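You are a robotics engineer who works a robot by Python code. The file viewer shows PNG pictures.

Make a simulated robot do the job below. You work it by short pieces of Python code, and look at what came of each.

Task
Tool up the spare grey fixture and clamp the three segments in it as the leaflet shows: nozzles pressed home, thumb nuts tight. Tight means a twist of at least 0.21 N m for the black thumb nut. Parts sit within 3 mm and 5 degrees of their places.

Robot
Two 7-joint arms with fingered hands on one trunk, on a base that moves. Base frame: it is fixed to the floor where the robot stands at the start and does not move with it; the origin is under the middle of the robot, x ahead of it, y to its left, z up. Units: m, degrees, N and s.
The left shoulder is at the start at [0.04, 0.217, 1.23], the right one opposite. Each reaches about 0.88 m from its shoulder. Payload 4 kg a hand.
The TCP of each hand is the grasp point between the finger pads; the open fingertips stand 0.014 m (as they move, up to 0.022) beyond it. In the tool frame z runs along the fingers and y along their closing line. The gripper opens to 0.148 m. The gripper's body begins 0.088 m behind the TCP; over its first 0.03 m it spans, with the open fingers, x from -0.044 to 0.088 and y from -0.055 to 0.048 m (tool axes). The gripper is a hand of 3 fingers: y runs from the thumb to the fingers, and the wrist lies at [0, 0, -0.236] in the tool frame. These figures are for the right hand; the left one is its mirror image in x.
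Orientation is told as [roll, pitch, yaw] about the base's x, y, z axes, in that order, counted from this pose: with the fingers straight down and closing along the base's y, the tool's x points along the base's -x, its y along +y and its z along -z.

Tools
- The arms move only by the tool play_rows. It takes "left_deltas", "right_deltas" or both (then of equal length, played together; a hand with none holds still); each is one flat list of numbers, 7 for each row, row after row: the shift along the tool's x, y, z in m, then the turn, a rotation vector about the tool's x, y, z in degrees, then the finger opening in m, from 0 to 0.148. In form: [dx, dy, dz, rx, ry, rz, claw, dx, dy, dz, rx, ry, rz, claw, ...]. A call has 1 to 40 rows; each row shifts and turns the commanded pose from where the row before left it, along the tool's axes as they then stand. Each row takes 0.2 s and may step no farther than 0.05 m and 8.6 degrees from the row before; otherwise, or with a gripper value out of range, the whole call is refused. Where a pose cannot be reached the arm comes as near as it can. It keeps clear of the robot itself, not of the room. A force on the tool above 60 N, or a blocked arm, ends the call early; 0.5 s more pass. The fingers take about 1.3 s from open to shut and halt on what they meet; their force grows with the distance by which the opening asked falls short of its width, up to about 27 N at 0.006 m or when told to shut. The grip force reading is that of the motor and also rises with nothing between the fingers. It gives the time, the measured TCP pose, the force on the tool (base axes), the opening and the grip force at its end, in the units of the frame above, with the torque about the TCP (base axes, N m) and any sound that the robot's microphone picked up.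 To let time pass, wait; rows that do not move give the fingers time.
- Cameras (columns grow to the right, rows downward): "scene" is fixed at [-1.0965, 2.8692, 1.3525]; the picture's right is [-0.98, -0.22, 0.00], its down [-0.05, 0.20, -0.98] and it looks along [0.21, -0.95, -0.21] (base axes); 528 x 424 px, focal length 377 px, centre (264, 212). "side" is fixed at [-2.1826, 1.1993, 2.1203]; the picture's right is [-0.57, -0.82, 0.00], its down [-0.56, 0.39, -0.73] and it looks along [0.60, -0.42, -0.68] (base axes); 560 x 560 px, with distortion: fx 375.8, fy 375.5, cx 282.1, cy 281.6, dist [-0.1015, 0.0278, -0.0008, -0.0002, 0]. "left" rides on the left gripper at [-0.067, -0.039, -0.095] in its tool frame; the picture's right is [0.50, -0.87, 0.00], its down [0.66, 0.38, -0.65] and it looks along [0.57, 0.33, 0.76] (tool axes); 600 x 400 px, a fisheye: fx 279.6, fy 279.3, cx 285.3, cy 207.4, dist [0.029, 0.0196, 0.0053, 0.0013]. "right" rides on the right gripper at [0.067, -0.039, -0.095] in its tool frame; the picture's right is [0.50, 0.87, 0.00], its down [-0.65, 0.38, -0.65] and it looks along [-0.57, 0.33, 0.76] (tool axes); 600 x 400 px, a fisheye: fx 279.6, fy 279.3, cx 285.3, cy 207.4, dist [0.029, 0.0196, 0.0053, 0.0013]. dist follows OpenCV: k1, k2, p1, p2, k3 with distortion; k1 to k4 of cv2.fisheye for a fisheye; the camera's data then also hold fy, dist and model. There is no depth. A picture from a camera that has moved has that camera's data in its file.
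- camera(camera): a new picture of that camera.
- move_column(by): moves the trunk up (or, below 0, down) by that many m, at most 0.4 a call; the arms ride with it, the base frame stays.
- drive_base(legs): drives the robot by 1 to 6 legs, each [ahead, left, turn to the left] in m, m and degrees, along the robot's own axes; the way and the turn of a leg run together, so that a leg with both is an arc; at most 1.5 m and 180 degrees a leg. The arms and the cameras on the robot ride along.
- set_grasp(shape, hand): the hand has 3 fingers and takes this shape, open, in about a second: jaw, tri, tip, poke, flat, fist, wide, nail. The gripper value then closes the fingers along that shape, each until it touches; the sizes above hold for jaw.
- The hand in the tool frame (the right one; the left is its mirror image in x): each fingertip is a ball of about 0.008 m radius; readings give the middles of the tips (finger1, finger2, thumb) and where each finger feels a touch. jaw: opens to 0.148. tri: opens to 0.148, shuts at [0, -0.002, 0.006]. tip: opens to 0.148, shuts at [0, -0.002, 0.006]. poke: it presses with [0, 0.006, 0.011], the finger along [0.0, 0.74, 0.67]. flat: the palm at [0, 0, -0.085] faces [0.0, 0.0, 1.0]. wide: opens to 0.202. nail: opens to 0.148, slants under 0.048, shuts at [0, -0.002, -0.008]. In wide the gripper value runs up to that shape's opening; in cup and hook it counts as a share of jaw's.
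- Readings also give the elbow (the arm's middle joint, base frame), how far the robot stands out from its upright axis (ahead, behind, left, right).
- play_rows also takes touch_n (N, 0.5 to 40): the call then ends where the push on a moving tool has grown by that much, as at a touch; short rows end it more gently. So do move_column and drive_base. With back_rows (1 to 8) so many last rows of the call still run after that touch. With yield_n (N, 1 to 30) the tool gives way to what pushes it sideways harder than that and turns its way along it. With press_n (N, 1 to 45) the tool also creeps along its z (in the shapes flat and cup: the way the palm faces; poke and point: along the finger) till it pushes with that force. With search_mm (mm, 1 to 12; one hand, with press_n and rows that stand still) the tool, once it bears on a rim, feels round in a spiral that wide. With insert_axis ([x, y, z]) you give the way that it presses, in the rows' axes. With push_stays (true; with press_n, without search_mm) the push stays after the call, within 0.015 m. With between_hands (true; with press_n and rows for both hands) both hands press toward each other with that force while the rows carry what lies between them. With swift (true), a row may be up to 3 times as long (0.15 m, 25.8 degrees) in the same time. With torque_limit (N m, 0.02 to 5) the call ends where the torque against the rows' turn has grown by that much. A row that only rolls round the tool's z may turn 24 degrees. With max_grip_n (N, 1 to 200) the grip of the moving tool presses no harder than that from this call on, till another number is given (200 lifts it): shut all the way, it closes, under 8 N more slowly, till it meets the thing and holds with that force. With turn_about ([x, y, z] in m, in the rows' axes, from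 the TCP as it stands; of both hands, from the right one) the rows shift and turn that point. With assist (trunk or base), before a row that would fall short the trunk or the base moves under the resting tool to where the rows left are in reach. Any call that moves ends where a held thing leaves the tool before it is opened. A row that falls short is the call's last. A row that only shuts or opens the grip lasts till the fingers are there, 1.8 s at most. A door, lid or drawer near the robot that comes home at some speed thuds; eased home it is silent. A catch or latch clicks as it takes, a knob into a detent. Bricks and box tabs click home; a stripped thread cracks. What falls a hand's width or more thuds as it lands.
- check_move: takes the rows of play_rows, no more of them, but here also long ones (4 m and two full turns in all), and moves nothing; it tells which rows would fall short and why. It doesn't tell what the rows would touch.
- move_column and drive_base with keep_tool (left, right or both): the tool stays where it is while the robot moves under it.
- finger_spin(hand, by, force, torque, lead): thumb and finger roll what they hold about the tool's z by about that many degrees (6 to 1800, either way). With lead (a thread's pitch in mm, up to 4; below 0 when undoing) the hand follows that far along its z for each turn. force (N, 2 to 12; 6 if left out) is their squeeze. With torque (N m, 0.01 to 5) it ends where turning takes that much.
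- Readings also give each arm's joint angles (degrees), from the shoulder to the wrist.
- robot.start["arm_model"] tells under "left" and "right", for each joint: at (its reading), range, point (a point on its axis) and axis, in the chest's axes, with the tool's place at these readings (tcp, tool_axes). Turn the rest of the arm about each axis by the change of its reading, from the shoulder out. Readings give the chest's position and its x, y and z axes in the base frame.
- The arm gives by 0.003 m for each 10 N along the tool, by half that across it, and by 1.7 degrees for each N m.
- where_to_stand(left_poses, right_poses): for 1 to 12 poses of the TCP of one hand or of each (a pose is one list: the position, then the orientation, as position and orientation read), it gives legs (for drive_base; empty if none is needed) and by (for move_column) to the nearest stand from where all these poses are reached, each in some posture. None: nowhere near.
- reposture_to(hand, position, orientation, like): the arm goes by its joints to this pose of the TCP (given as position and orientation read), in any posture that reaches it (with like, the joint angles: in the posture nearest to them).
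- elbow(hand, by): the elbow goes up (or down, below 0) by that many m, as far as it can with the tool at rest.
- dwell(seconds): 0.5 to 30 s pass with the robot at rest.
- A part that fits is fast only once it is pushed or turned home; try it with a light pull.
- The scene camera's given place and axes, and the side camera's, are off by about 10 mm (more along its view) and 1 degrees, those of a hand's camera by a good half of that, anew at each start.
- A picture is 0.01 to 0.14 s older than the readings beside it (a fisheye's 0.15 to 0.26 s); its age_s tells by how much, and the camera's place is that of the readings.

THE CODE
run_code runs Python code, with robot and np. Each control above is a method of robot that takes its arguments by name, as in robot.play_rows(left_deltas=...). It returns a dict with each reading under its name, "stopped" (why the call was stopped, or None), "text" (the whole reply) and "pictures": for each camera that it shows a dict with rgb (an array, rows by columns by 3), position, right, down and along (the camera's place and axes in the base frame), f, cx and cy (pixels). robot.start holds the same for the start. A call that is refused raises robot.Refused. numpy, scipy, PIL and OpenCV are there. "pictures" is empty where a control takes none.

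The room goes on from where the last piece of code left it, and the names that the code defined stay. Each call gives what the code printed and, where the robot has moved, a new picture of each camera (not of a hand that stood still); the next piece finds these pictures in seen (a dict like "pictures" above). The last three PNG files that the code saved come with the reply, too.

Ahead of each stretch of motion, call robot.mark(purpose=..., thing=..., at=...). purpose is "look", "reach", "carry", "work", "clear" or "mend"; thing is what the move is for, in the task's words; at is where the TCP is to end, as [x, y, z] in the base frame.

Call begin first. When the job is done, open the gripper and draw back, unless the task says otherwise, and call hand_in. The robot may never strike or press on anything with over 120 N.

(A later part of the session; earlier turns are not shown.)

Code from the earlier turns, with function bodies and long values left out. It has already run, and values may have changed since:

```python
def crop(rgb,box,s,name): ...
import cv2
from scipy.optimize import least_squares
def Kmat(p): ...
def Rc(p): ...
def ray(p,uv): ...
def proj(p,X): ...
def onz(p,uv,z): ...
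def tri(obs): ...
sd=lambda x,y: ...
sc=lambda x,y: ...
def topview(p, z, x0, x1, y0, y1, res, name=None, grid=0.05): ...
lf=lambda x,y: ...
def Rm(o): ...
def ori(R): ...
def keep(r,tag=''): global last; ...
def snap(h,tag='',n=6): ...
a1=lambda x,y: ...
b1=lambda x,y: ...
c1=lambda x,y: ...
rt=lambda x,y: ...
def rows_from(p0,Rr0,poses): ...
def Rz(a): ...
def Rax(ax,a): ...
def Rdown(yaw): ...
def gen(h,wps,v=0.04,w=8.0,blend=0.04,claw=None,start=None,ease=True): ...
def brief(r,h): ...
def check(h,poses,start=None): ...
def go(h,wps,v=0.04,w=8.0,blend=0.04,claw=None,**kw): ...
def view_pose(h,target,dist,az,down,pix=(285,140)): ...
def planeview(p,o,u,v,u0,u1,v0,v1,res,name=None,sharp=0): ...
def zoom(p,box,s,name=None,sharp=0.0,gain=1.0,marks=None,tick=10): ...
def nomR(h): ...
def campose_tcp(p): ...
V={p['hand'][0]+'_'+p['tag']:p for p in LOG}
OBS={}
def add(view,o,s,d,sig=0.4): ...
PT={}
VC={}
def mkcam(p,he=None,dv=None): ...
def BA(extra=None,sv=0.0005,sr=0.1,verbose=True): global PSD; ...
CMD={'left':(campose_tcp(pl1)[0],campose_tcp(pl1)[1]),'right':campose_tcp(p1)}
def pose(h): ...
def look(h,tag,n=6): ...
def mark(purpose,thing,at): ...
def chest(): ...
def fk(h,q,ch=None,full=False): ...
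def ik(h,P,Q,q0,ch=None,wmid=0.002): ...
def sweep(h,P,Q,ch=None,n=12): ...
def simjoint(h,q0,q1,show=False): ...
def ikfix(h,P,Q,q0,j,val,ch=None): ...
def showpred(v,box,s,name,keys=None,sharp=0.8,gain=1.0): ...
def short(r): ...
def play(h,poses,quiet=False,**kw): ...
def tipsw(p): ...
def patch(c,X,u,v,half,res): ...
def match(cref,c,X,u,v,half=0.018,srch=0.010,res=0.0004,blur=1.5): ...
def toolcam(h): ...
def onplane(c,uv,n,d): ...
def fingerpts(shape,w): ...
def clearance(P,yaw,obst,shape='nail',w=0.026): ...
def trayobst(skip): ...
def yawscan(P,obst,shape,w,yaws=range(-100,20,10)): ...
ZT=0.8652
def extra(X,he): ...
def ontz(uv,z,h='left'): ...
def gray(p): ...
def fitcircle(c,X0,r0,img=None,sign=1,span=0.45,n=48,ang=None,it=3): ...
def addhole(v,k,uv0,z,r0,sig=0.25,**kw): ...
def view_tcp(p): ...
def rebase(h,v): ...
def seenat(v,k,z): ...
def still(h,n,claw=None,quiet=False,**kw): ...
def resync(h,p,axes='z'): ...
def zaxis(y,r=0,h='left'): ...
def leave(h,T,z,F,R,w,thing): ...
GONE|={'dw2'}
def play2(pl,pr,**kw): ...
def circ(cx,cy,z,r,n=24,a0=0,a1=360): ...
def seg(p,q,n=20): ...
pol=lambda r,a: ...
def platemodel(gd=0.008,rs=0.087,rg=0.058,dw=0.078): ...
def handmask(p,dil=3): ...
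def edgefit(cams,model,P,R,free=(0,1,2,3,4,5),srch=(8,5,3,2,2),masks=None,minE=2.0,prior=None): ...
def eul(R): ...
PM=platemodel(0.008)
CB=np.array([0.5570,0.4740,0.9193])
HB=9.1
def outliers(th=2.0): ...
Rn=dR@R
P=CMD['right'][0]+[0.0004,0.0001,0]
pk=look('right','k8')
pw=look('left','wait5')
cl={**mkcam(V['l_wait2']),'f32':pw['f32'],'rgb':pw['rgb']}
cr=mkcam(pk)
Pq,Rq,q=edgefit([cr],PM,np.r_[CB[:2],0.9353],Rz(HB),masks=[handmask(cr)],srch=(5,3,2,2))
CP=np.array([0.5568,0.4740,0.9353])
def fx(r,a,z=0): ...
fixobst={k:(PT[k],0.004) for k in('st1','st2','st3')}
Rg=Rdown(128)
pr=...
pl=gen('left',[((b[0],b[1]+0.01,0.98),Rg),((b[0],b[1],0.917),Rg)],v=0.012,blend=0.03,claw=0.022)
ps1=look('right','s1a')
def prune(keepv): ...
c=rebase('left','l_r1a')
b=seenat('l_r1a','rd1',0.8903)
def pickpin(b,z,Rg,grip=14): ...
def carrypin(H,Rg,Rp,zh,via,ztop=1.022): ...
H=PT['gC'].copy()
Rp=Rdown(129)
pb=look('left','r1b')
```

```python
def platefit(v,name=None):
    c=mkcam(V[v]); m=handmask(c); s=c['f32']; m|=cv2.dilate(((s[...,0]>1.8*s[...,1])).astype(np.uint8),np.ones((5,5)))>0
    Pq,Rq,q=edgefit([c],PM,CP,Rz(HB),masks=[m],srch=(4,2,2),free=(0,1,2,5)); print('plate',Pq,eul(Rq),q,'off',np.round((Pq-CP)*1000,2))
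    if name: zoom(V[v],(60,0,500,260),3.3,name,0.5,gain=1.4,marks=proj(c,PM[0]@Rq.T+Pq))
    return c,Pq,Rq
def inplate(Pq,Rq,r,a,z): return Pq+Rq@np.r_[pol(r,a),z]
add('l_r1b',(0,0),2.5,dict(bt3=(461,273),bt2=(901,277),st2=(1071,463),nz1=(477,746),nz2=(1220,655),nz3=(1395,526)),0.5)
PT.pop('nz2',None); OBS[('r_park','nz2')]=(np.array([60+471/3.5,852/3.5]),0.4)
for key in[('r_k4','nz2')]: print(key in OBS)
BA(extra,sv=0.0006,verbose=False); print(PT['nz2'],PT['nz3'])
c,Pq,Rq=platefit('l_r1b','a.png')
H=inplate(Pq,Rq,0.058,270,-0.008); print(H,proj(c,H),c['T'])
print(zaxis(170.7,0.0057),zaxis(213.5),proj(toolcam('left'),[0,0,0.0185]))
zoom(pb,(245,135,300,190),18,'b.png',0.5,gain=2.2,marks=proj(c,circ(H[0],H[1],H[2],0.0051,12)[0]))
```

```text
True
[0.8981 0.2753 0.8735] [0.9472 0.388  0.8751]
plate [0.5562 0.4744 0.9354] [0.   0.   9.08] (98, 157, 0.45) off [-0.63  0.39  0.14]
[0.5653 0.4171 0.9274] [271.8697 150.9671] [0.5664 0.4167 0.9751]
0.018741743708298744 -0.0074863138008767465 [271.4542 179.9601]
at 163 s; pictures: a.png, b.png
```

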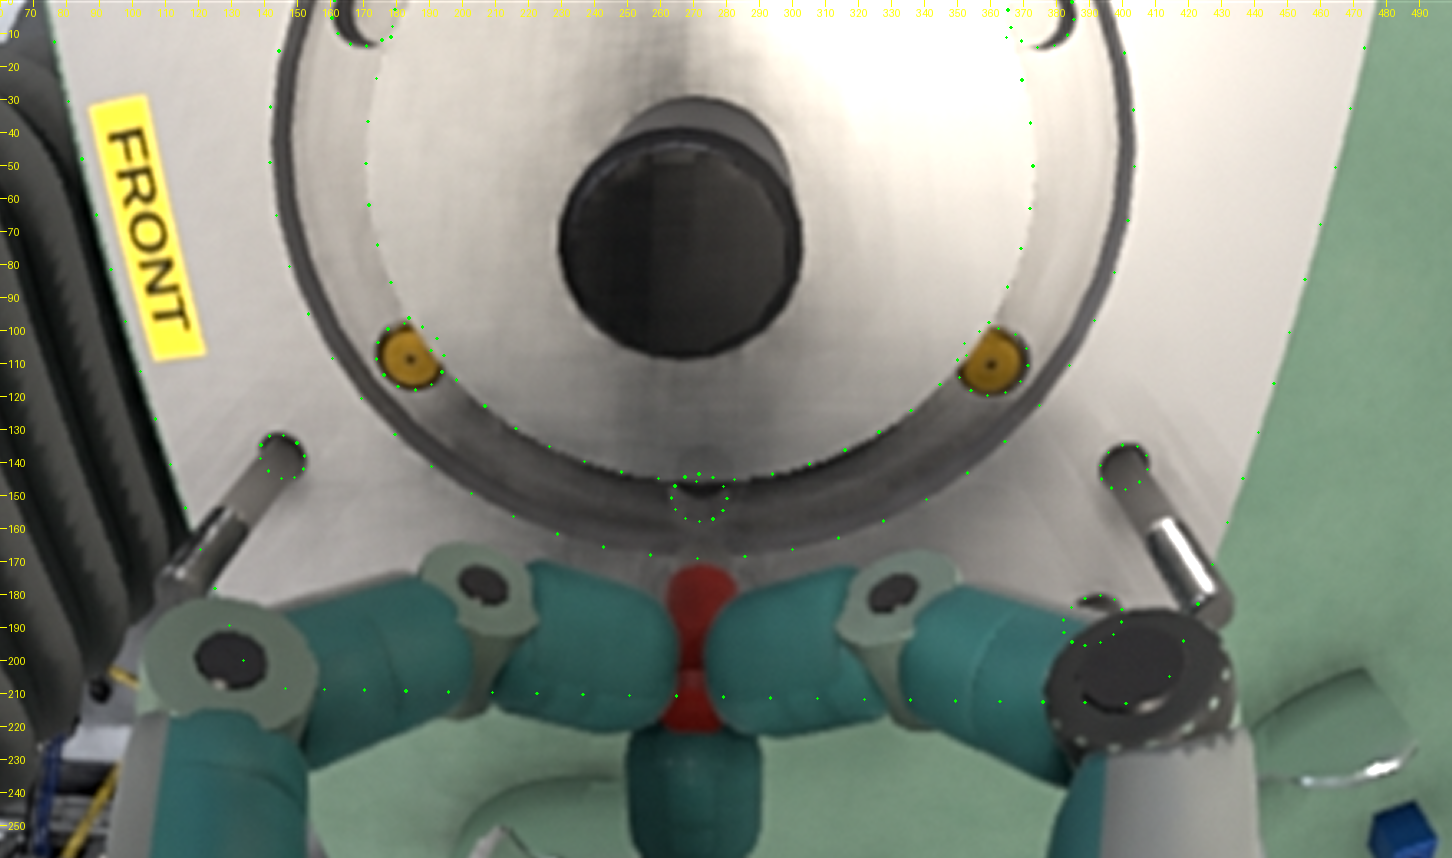

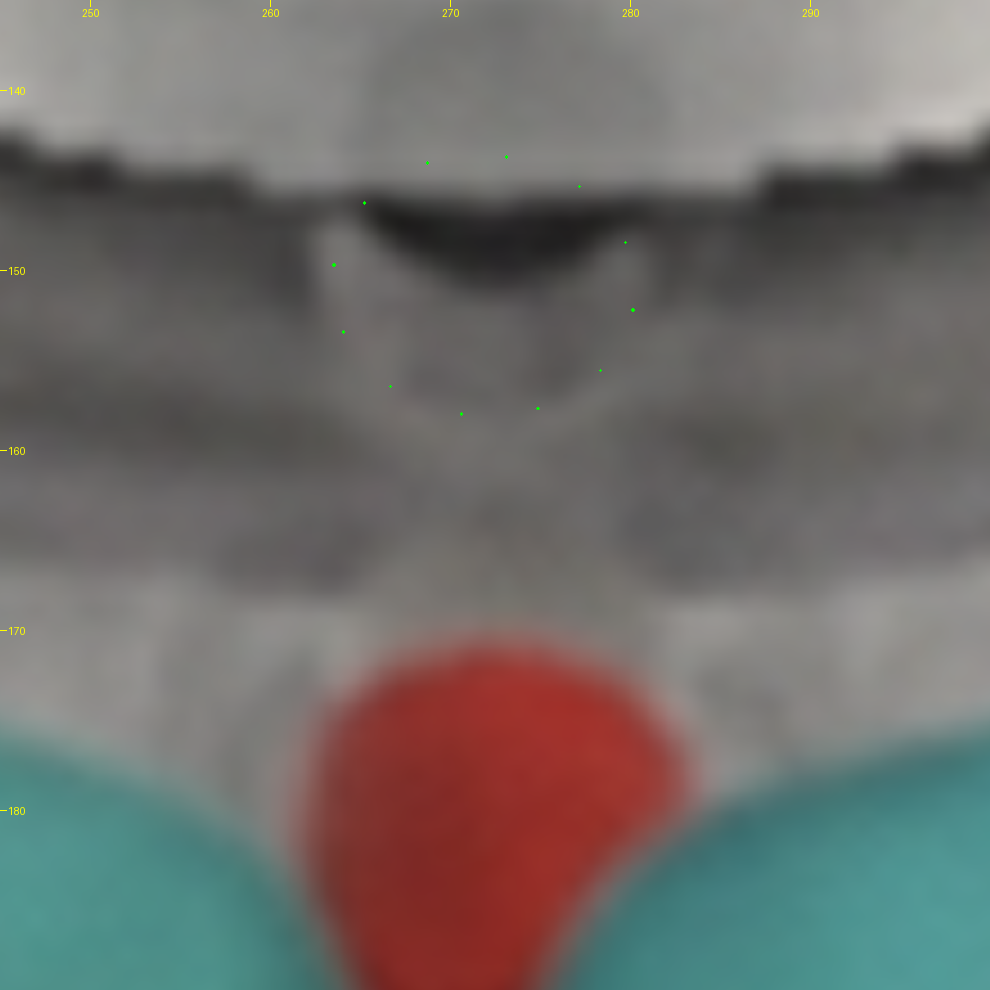

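```python
RIGHTV=np.array([0.5,-0.866,0])
def insertpin(v,H,dright,Rp,zend,thing,press=20,L=0.008):
    rebase('left',v); T=H+Rp@RIGHTV*dright
    mark('work',thing,(T[0],T[1],zend))
    go('left',[((T[0],T[1],zend+L+0.004),Rp)],v=0.010,quiet=True)
    r=go('left',[((T[0],T[1],zend-0.001),Rp)],v=0.002,touch_n=3)
    z=r['left_position'][2]; CMD['left']=(np.array([T[0],T[1],z]),Rp); print('depth',zend+L-z)
    if z<zend+L-0.0025: r=still('left',9,press_n=press,max_grip_n=22)
    return T,r
T,r=insertpin('l_r1b',H,-0.0003,Rp,0.946,'red pin')
pb=look('left','r1c'); zoom(pb,(210,120,330,240),9,'a.png',0.5,gain=1.8)
```

```text
t=166.0 left pos=[0.5672, 0.4168, 0.9458] ori=[0.2, 0.2, 129.4] F=[-1.5, -0.4, 0.5] T=[-0.01, 0.04, -0.03] w=0.0089 g=9.8 | stopped: None | J [78.1, 20.4, -80.4, 98.5, -140.8, 118.9, 67.7] 
   left_touch: [[-0.0045, 0.0032, -0.0072], [0.0045, 0.0021, -0.0067], [-0.0004, -0.006, -0.0081]] 
   left joints allow a turn about the tool's z of: [250.0, -120.0]
depth 0.008199999999999985
t=167.9 left pos=[0.5673, 0.4162, 0.9434] ori=[-0.2, 0.3, 129.5] F=[-3.1, 0.8, 19.9] T=[-0.05, 0.01, -0.01] w=0.0110 g=21.6 | stopped: None | J [77.8, 20.1, -80.8, 98.0, -141.1, 118.4, 67.7] 
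   left_mean force: [-2.0, 0.13, 15.81] 
   left_touch: [[-0.005, 0.0027, -0.0041], [0.0064, 0.003, -0.0054], [0.001, -0.006, -0.0058]] 
   left joints allow a turn about the tool's z of: [260.0, -120.0]
 look r1c cam-cmd mm [0.7  0.47 0.06] deg [-0.15 -0.3   0.44] | read-cmd [ 2.27 -0.87  0.  ] [-0.11 -0.34  0.5 ]
at 168 s; pictures: scene, left, side, a.png
```

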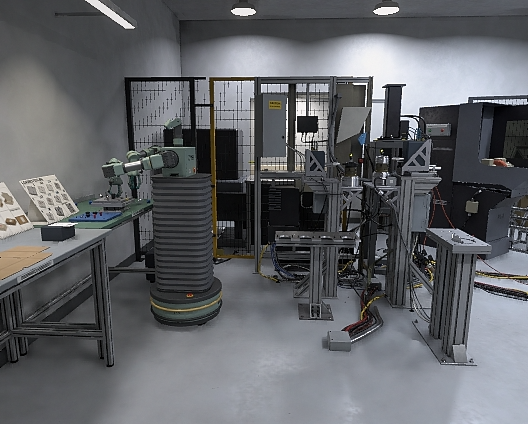

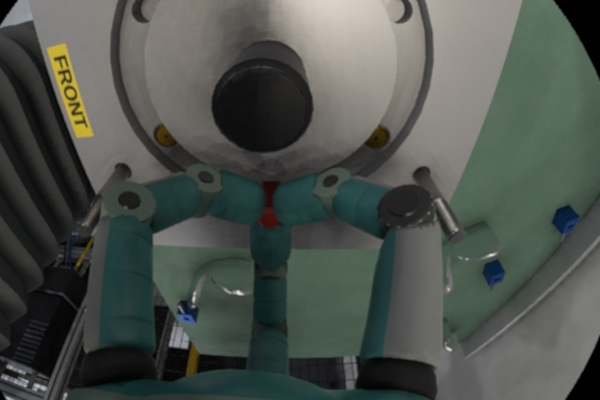

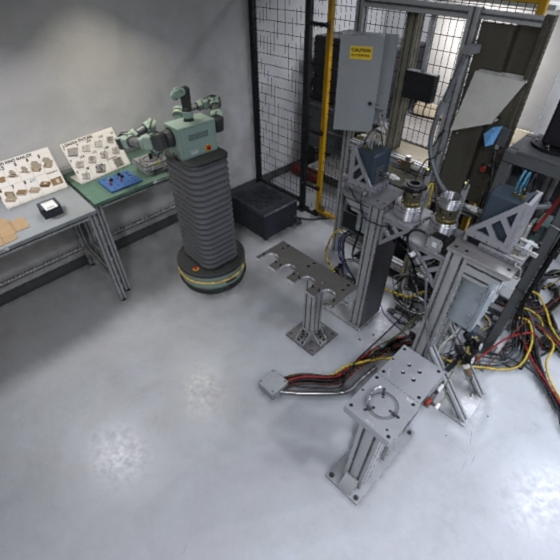

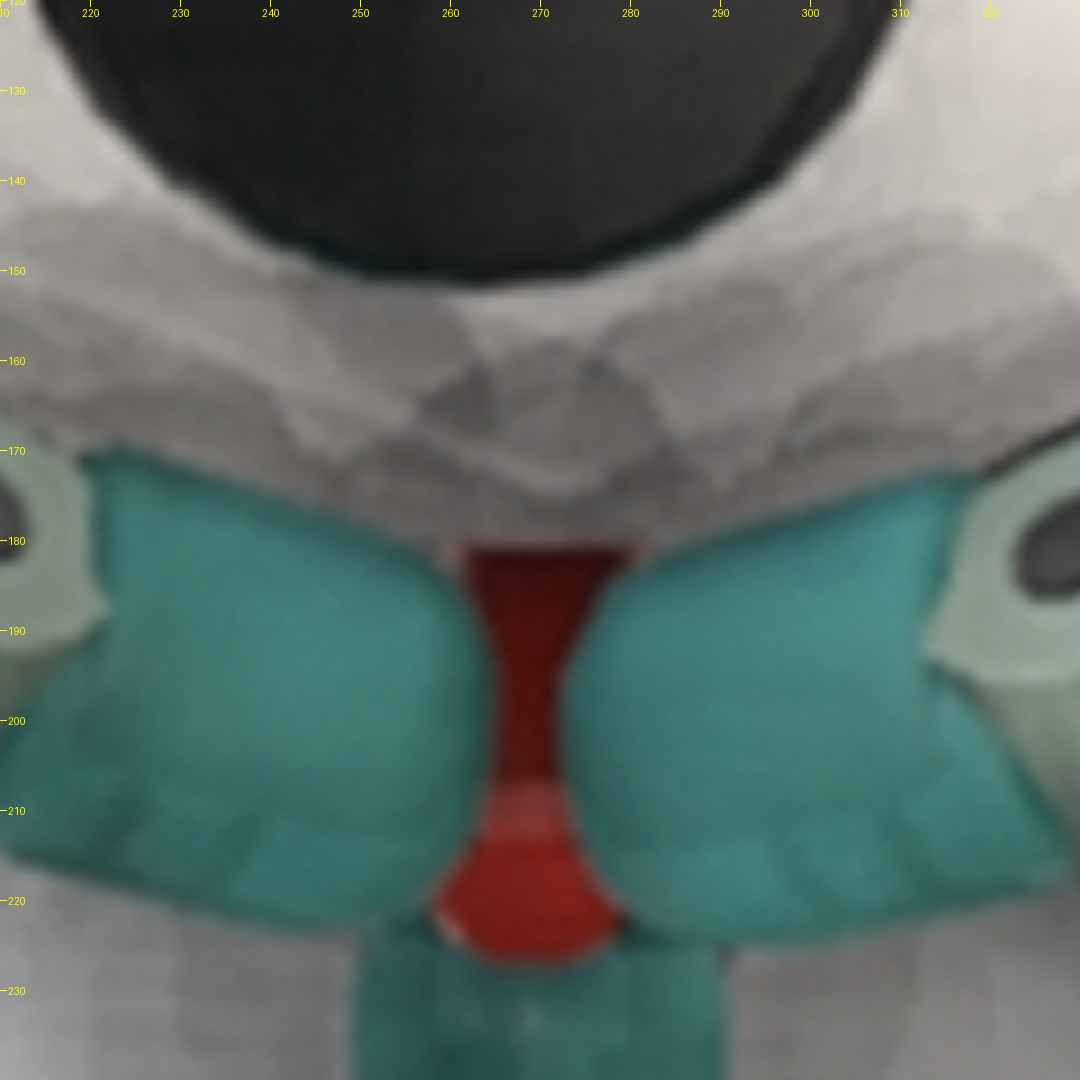

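```python
c=mkcam(V['l_r1c']); m=handmask(c)
Pq,Rq,q=edgefit([c],PM,CP,Rz(HB),masks=[m],srch=(6,3,2,2),free=(0,1,2,5)); print(Pq,eul(Rq),q,c['T'])
G=inplate(Pq,Rq,0.058,270,-0.008)
def zover(c,uv,X):
    d=ray(c,uv); t=((X-c['position'])[:2]@d[:2])/(d[:2]@d[:2]); return c['position']+t*d
print('top over groove floor',zover(c,(268.5,220),G)-G)
print('in tray',PT['rd1'][2]-ZT)
```

```text
[0.5563 0.4738 0.936 ] [0.   0.   9.14] (92, 151, 0.47) [0.5659 0.417  0.9434]
top over groove floor [0.0003 0.     0.0268]
in tray 0.024980883490826167
at 168 s; pictures: none, as the robot has not moved
```

```python
def topin(T,z,F,Rp,k,Rg,tag,w=0.022,zh=0.917,thing='red pin',nxt='red pin'):
    leave('left',T,z,F,Rp,w,thing); b=PT[k]
    mark('reach',nxt,(b[0],b[1],0.882))
    go('left',[((T[0],T[1],1.0),Rp,w),((0.5*(T[0]+b[0]),0.63,1.0),Rg),((b[0],b[1],0.965),Rg),((b[0],b[1],zh),Rg)],v=0.04,blend=[0.016,0.05,0.03],claw=w)
    pb=look('left',tag); resync('left',pb)
    showpred('l_'+tag,(100,0,540,280),3.3,'a.png',gain=1.2)
topin(T,0.9434,20,Rp,'rd2',Rg,'r2a')
```

```text
t=172.5 left pos=[0.4718, 0.7449, 0.9182] ori=[0.0, 0.2, 128.4] F=[-0.1, 0.0, -0.3] T=[0.03, 0.02, -0.02] w=0.0210 g=0.0 | stopped: None | J [73.5, 67.7, -81.3, 107.8, -130.2, 102.9, 38.3] 
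   left joints allow a turn about the tool's z of: [220.0, -160.0]
 look r2a cam-cmd mm [-0.53  0.89  0.76] deg [-0.25 -0.14  0.41] | read-cmd [-1.14  1.33  1.2 ] [-0.16 -0.12  0.4 ]
at 172 s; pictures: scene, left, side, a.png
```

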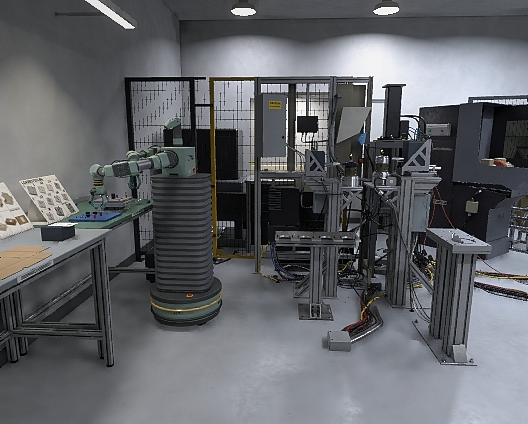

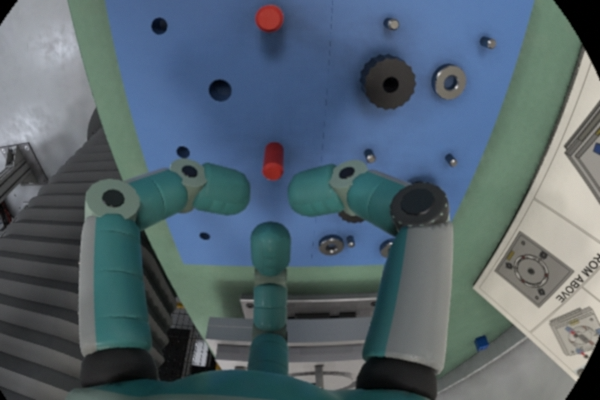

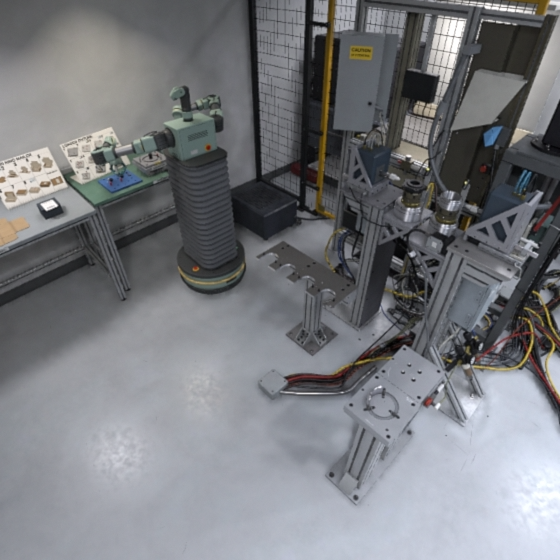

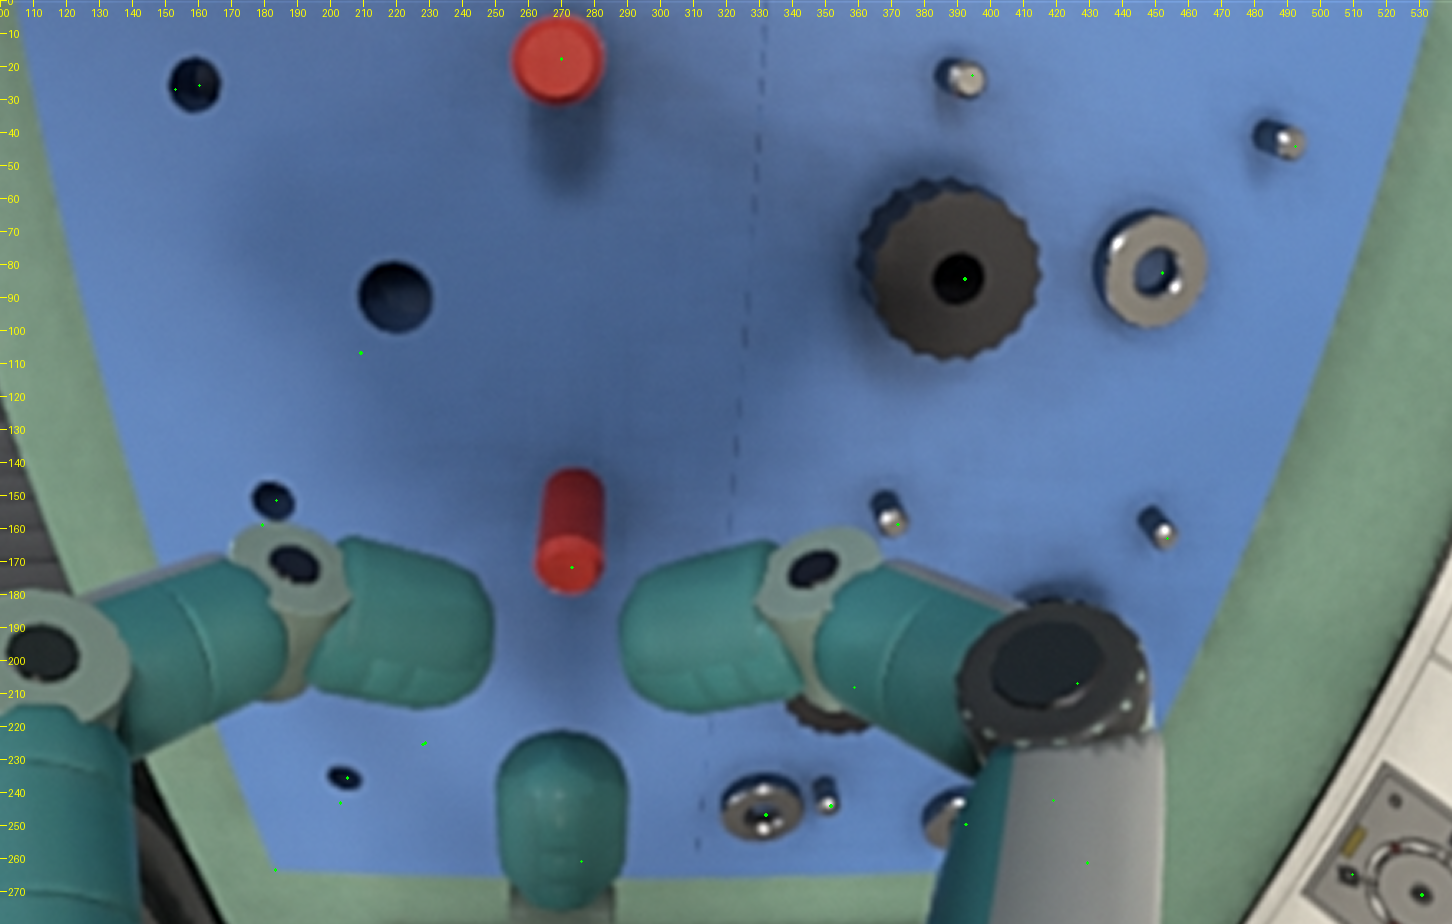

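```python
def refit(v,sv=0.0008,sr=0.12):
    ks=[k for (a,k) in OBS if a==v and k in PT]; X=np.array([PT[k] for k in ks]); uv=np.array([OBS[(v,k)][0] for k in ks]); sg=np.array([OBS[(v,k)][1] for k in ks])[:,None]
    s=least_squares(lambda x:np.r_[((proj(mkcam(V[v],dv=x),X)-uv)/sg).ravel(),x[:3]/sv,x[3:]/np.radians(sr)],np.zeros(6),x_scale=1e-3,loss='soft_l1',f_scale=2)
    VC[v]=s.x; e=np.linalg.norm(proj(mkcam(V[v]),X)-uv,axis=1); print('refit',v,np.round(s.x[:3]*1000,1),np.round(np.degrees(s.x[3:]),2),'rms %.2f worst %s %.1f'%(np.sqrt((e**2).mean()),ks[e.argmax()],e.max()))
add('l_r2a',(100,0),3.3,dict(rd2=(569,568),rd3=(557,59),nu3=(958,278),wa3=(1155,271),pg6=(968,78),pg3=(1291,145),wa1=(762,816),pg4=(894,522),pg5=(1164,536)),0.45)
c=mkcam(V['l_r2a'])
for k in('th1','th2','th3'): addhole('l_r2a',k,proj(c,PT[k])-[1,0],ZT,0.0045)
refit('l_r2a')
c=rebase('left','l_r2a'); b=seenat('l_r2a','rd2',0.8903); print(b,PT['rd2'],c['T'])
pickpin(b,0.8825,Rg); GONE.add('rd2')
H=PT['gA'].copy()
mark('carry','red pin',(H[0],H[1],0.945))
carrypin(H,Rg,Rp,0.976,(0.52,0.66))
pb=look('left','r2b')
c,Pq,Rq=platefit('l_r2b','a.png'); H=inplate(Pq,Rq,0.058,30,-0.008); print(H,c['T'])
zoom(pb,(230,130,320,230),10,'b.png',0.5,gain=1.8,marks=proj(c,circ(H[0],H[1],H[2],0.0051,12)[0]))
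```

```text
l_r2a th1 [204.29 235.75] d=8.5 mm e=0.04 moved 0.1 px
l_r2a th2 [182.7  151.88] d=8.8 mm e=0.04 moved 0.1 px
l_r2a th3 [158.87  25.7 ] d=9.0 mm e=0.05 moved 0.6 px
refit l_r2a [0.6 0.1 0.1] [ 0.04 -0.17  0.02] rms 0.52 worst pg6 1.1
[0.4732 0.7434 0.8903] [0.4729 0.7436 0.8904] [0.4727 0.7447 0.9181]
t=174.7 left pos=[0.4753, 0.7414, 0.8832] ori=[0.0, 0.2, 128.4] F=[0.0, 0.8, -0.5] T=[0.03, 0.01, 0.0] w=0.0078 g=9.8 | stopped: None | J [68.8, 66.3, -81.5, 106.1, -131.2, 97.8, 40.6] 
   left_mean force: [0.13, 0.2, 0.58] 
   left_touch: [[-0.0053, 0.0036, -0.0083], [0.004, 0.0017, -0.0085], [-0.0003, -0.0069, -0.0081]] 
   left joints allow a turn about the tool's z of: [220.0, -150.0]
t=178.3 left pos=[0.6037, 0.5088, 0.975] ori=[0.0, 0.0, 129.1] F=[-0.5, -0.1, -0.2] T=[0.01, -0.01, 0.02] w=0.0076 g=10.0 | stopped: None | J [83.2, 29.1, -81.1, 91.7, -135.6, 117.6, 53.5] 
   left_touch: [[-0.0061, 0.0031, -0.0072], [0.0053, 0.0023, -0.0081], [-0.001, -0.0072, -0.0077]] 
   left joints allow a turn about the tool's z of: [240.0, -130.0]
 look r2b cam-cmd mm [ 2.07 -0.22  0.44] deg [-0.02 -0.02  0.07] | read-cmd [ 1.89 -1.78 -1.  ] [0.  0.  0.1]
plate [0.5562 0.4742 0.9362] [0.  0.  9.3] (147, 186, 0.27) off [-0.58  0.2   0.91]
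[0.6011 0.5109 0.9282] [0.6029 0.51   0.9758]
at 178 s; pictures: scene, left, side, a.png, b.png
```

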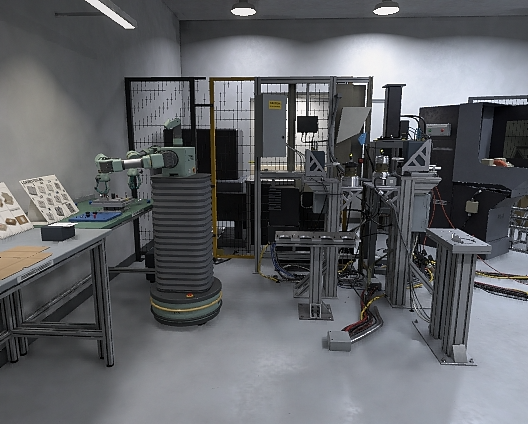

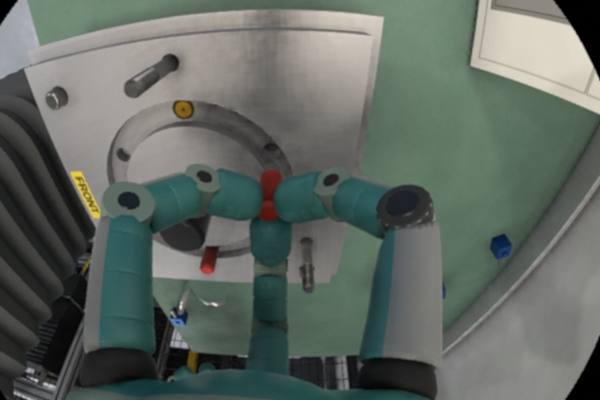

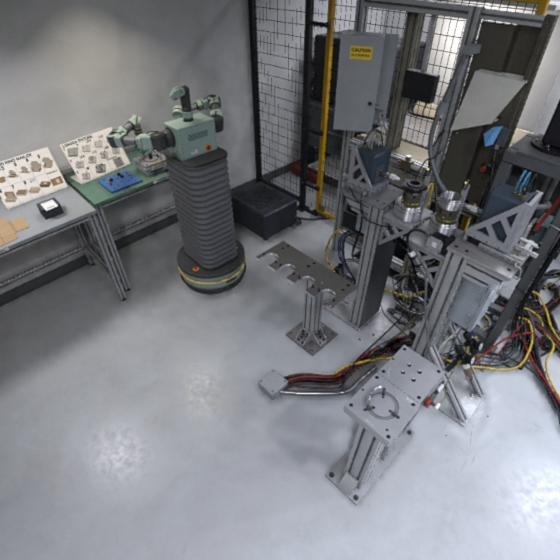

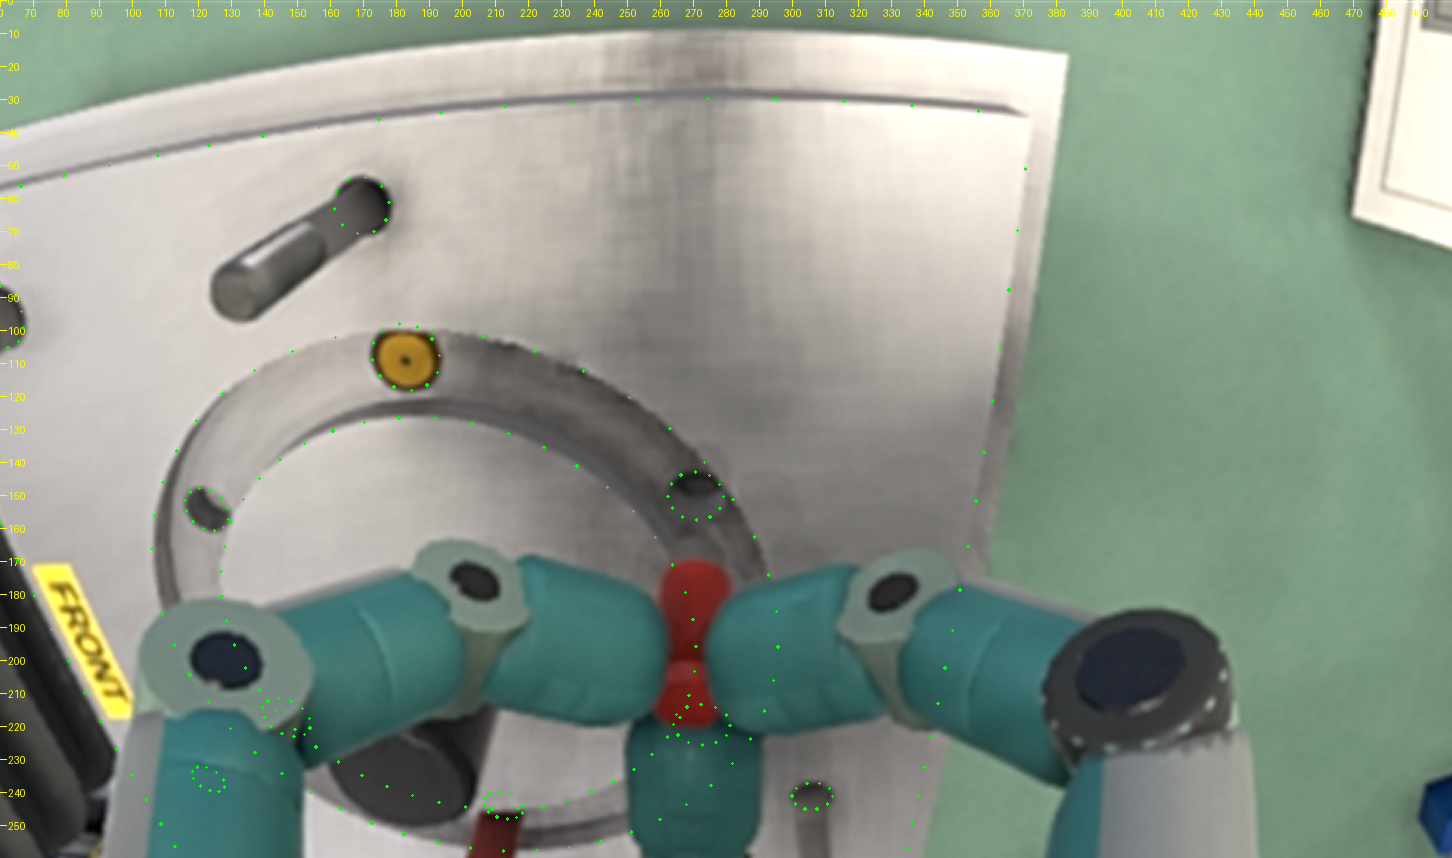

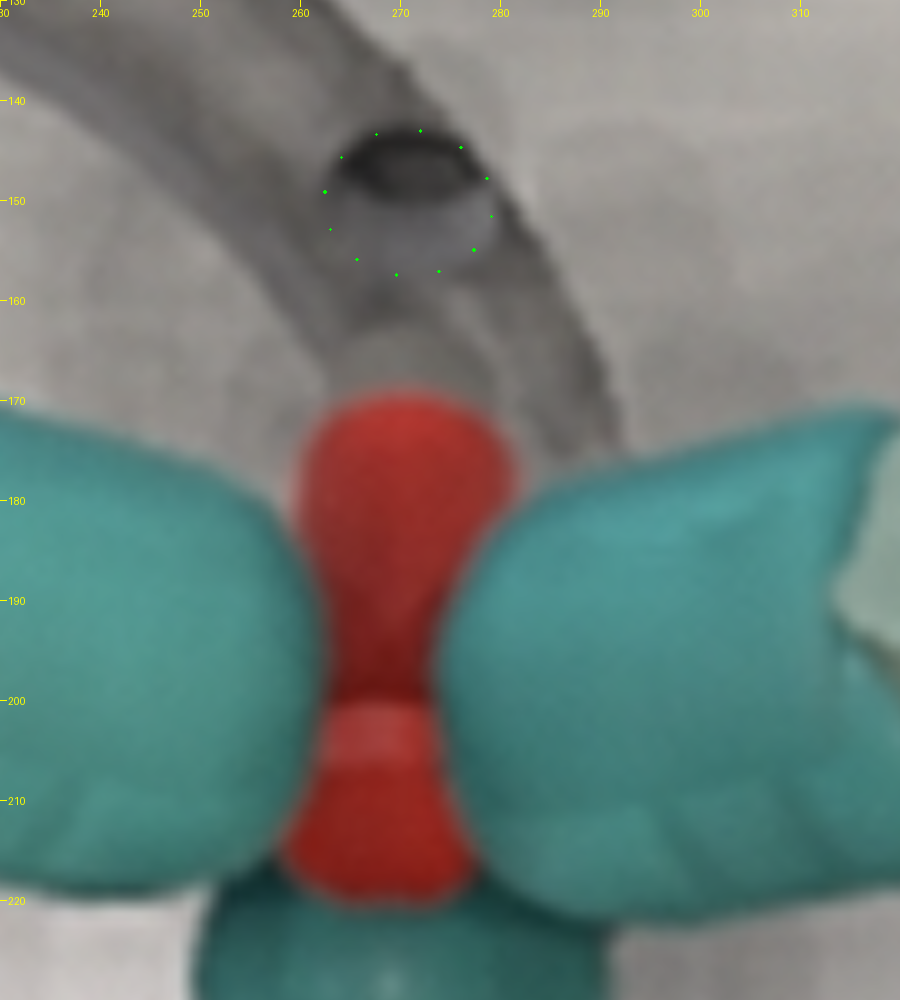

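```python
CAZ=np.array([-0.825,-0.565,0])
Hc=H-Rp@CAZ*0.0006
T,r=insertpin('l_r2b',Hc,0.0004,Rp,H[2]+0.0187,'red pin',press=10)
pb=look('left','r2c'); zoom(pb,(210,120,330,240),9,'a.png',0.5,gain=1.8)
```

```text
t=181.8 left pos=[0.6008, 0.511, 0.9537] ori=[0.1, 0.0, 129.5] F=[-0.1, -0.6, -0.9] T=[0.0, 0.01, 0.0] w=0.0083 g=12.8 | stopped: stopped in row 6 (left hand): the force on the tool changed by as much as was asked; the commanded pose now lies on the row's line, as far along as the tool got | J [80.8, 29.4, -81.4, 91.9, -136.5, 115.6, 54.6] 
   left_touch: [[-0.0062, 0.0031, -0.0069], [0.0042, 0.0011, -0.0068], [-0.0013, -0.0072, -0.0064]] 
   left joints allow a turn about the tool's z of: [240.0, -130.0] 
   stopped in row 6 (left hand): the force on the tool changed by as much as was asked; the commanded pose now lies on the row's line, as far along as the tool got
depth 0.0012084996763734868
 look r2c cam-cmd mm [-0.97  0.44  0.57] deg [-0.08  0.17  0.38] | read-cmd [-0.75  0.6   0.  ] [-0.06  0.08  0.5 ]
at 182 s; pictures: scene, left, side, a.png
```

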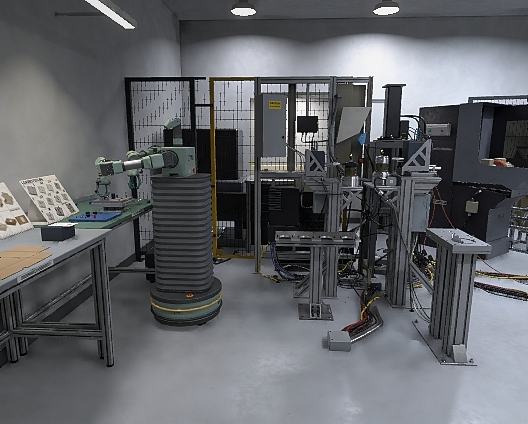

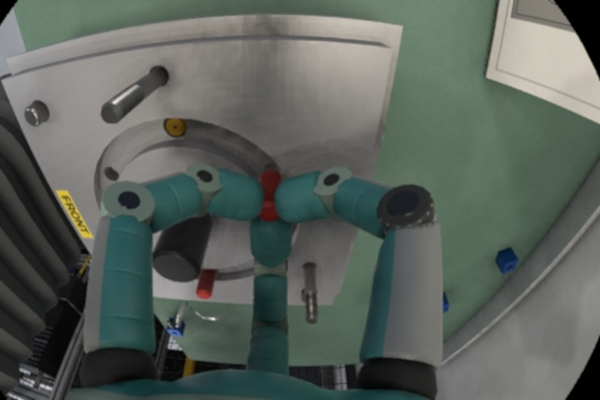

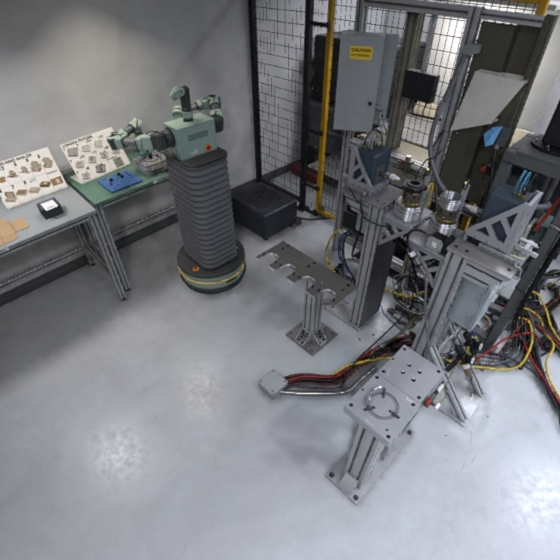

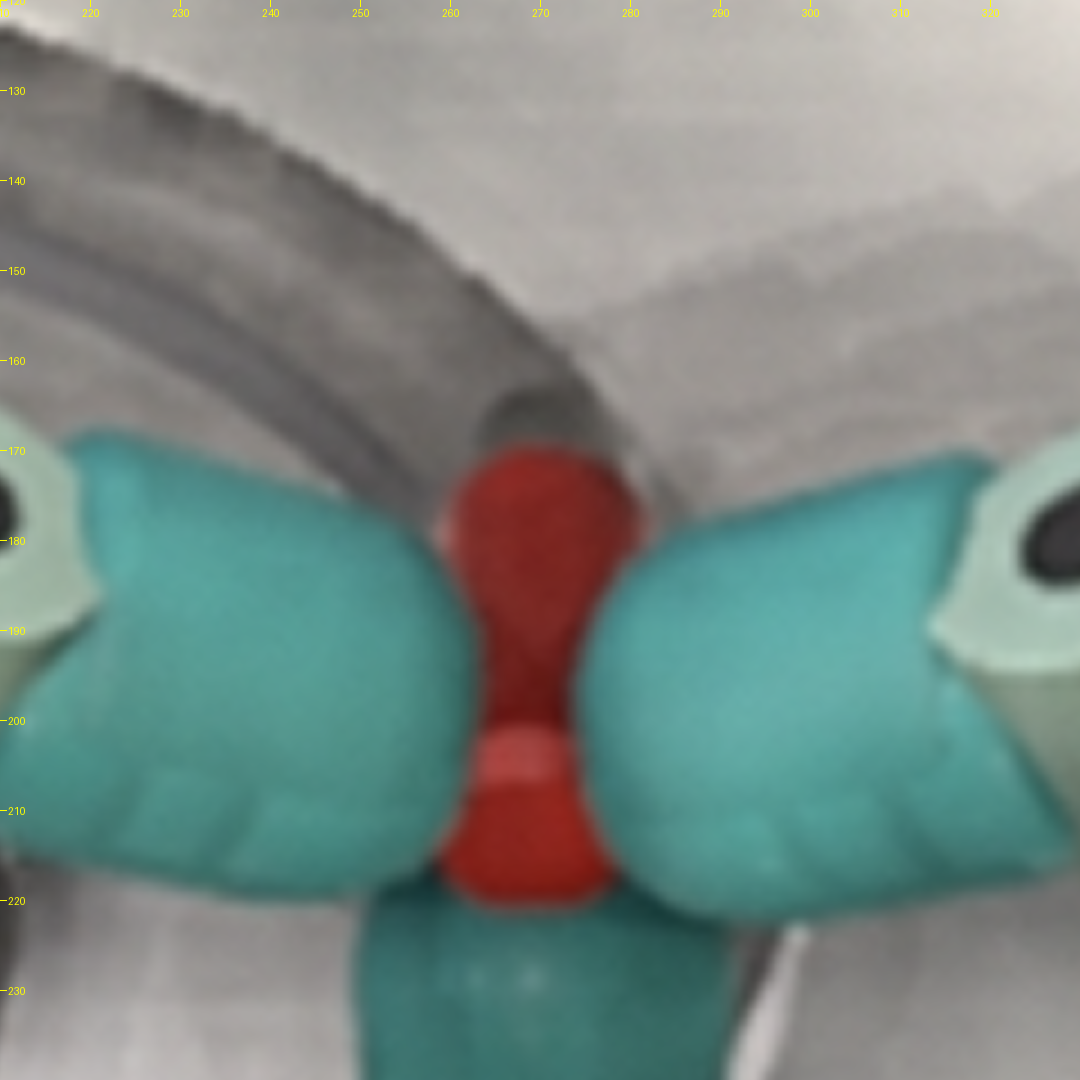

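```python
c,Pq,Rq=platefit('l_r2c'); H2=inplate(Pq,Rq,0.058,30,-0.008); print('hole in tool',c['RT'].T@(H2-c['T']), 'along caz',(c['RT'].T@(H2-c['T']))@CAZ,'right',(c['RT'].T@(H2-c['T']))@RIGHTV)
zoom(V['l_r2c'],(250,150,295,195),22,'a.png',0.8,gain=2.0,marks=proj(c,circ(H2[0],H2[1],H2[2],0.0051,24)[0]))
```

```text
plate [0.5565 0.4737 0.936 ] [0.   0.   9.11] (126, 178, 0.32) off [-0.31 -0.29  0.67]
hole in tool [ 0.0006 -0.0001  0.0259] along caz -0.00040621996742448696 right 0.0004186324646825311
at 182 s; pictures: a.png
```

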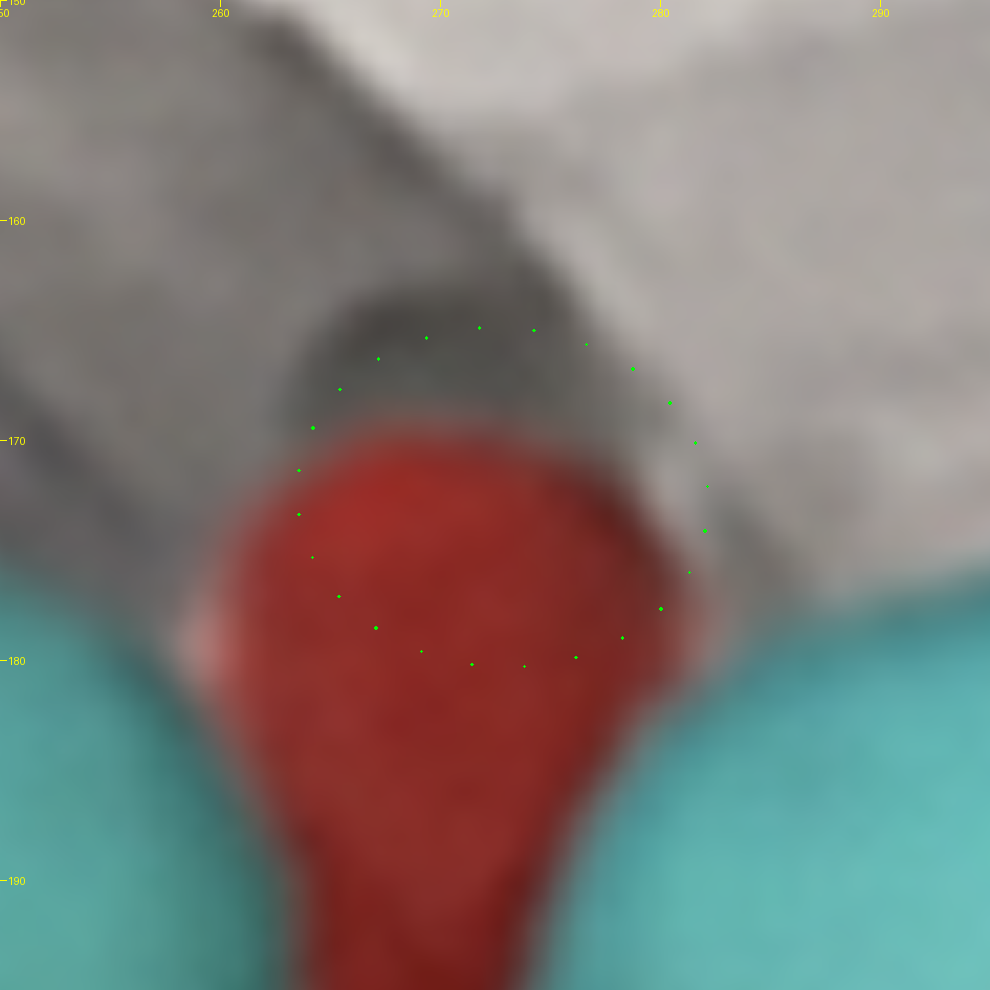

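```python
T=T+Rp@(RIGHTV*0.0010-CAZ*0.0013); z=CMD['left'][0][2]
play('left',[(np.array([T[0],T[1],z+0.0005]),Rp,0.0)],quiet=True)
r=go('left',[((T[0],T[1],0.9455),Rp)],v=0.002,touch_n=3)
z=r['left_position'][2]; CMD['left']=(np.array([T[0],T[1],z]),Rp)
if z<0.950: r=still('left',6,press_n=10,max_grip_n=18)
pb=look('left','r2d'); zoom(pb,(210,120,330,240),9,'a.png',0.5,gain=1.8)
```

```text
t=184.0 left pos=[0.6029, 0.5098, 0.9449] ori=[0.1, 0.1, 129.5] F=[0.6, 0.2, -0.2] T=[0.02, -0.01, -0.02] w=0.0077 g=9.7 | stopped: None | J [79.9, 29.1, -81.5, 91.5, -136.9, 114.7, 54.9] 
   left_touch: [[-0.0053, 0.0027, -0.0066], [0.004, 0.0019, -0.009], [-0.0005, -0.0075, -0.0089]] 
   left joints allow a turn about the tool's z of: [240.0, -130.0]
t=185.5 left pos=[0.6033, 0.5096, 0.9439] ori=[0.0, 0.2, 129.5] F=[-1.0, 1.0, 9.1] T=[0.0, 0.01, 0.01] w=0.0086 g=18.1 | stopped: None | J [79.7, 28.9, -81.5, 91.1, -137.0, 114.4, 54.8] 
   left_mean force: [-1.06, 0.32, 7.88] 
   left_touch: [[-0.0068, 0.0015, -0.005], [0.004, 0.0015, -0.0059], [-0.0008, -0.0069, -0.0059]] 
   left joints allow a turn about the tool's z of: [240.0, -130.0]
 look r2d cam-cmd mm [0.78 0.88 0.56] deg [-0.03 -0.1   0.45] | read-cmd [0.66 0.34 0.  ] [-0.15 -0.13  0.5 ]
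at 186 s; pictures: scene, left, side, a.png
```

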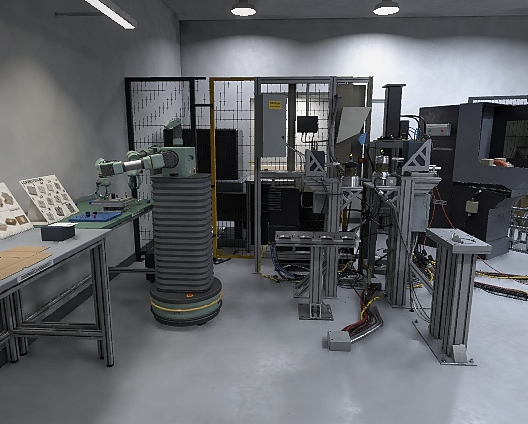

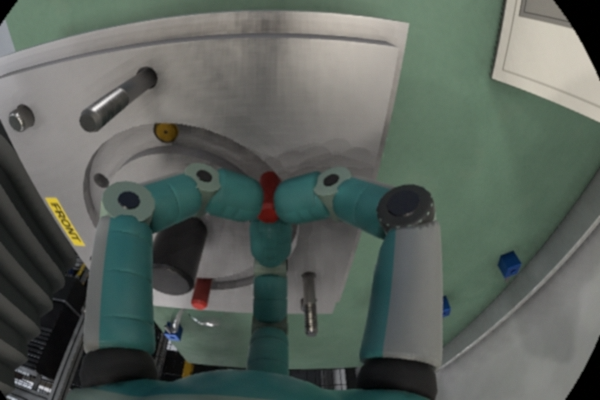

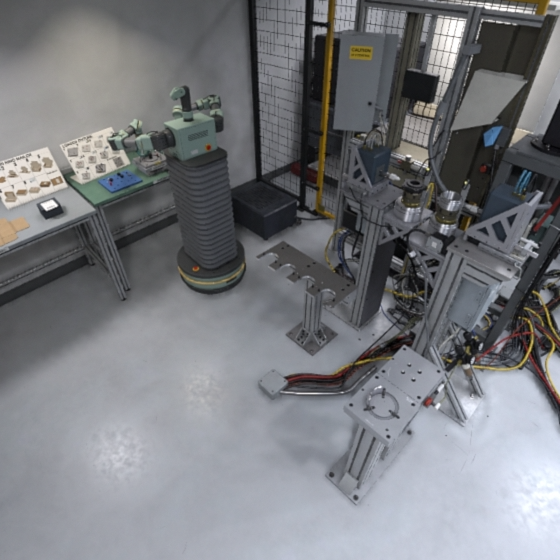

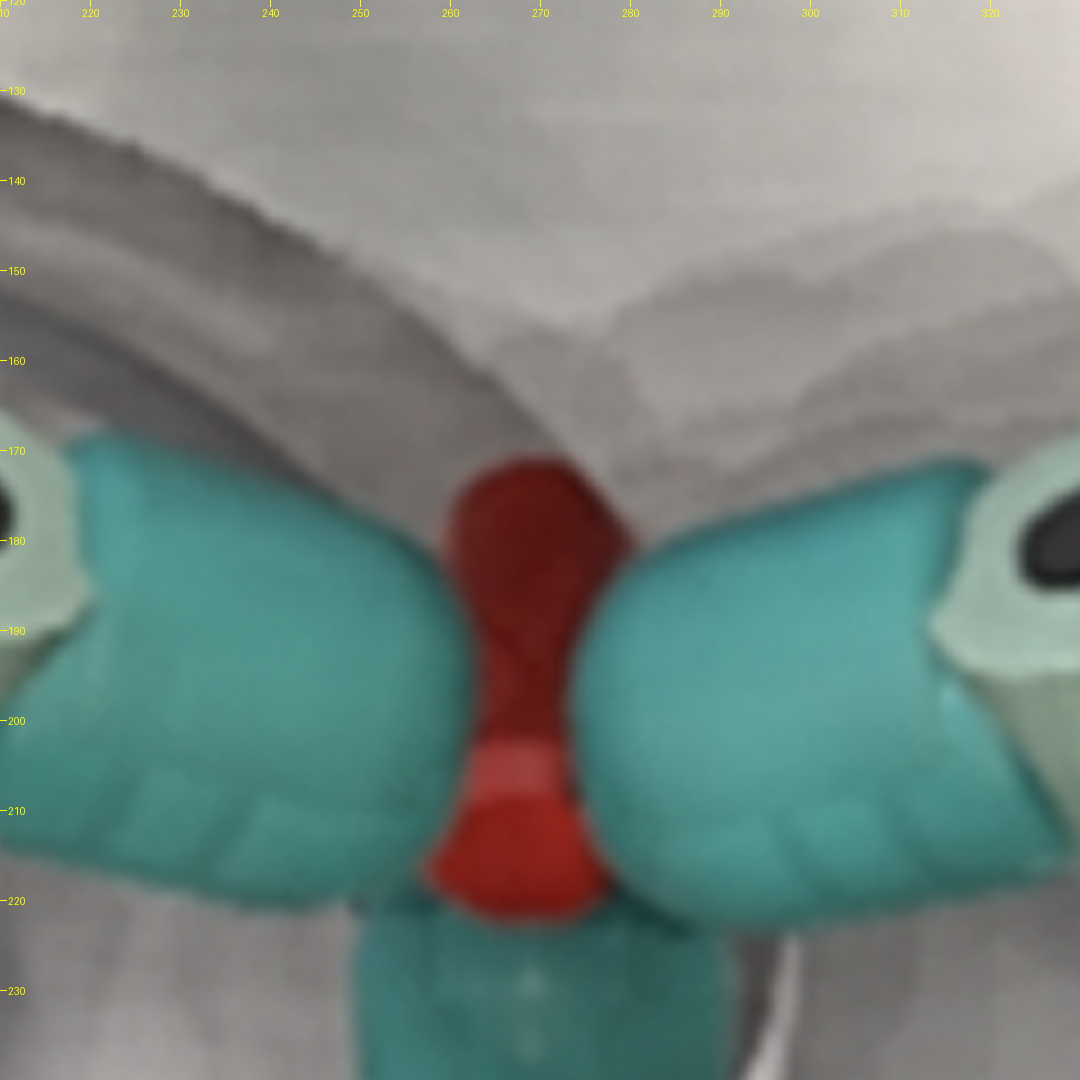

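```python
topin(T,0.9442,9,Rp,'rd3',Rg,'r3a')
```

```text
t=190.3 left pos=[0.4589, 0.822, 0.9176] ori=[0.0, 0.3, 128.3] F=[-0.1, -0.2, -0.2] T=[0.01, 0.01, 0.0] w=0.0216 g=0.0 | stopped: None | J [74.1, 73.5, -82.7, 99.1, -126.2, 99.1, 25.6] 
   left joints allow a turn about the tool's z of: [200.0, -150.0]
 look r3a cam-cmd mm [-1.78 -0.21 -0.18] deg [-0.14 -0.16  0.27] | read-cmd [-1.62 -0.32  0.6 ] [-0.24 -0.19  0.3 ]
at 190 s; pictures: scene, left, side, a.png
```

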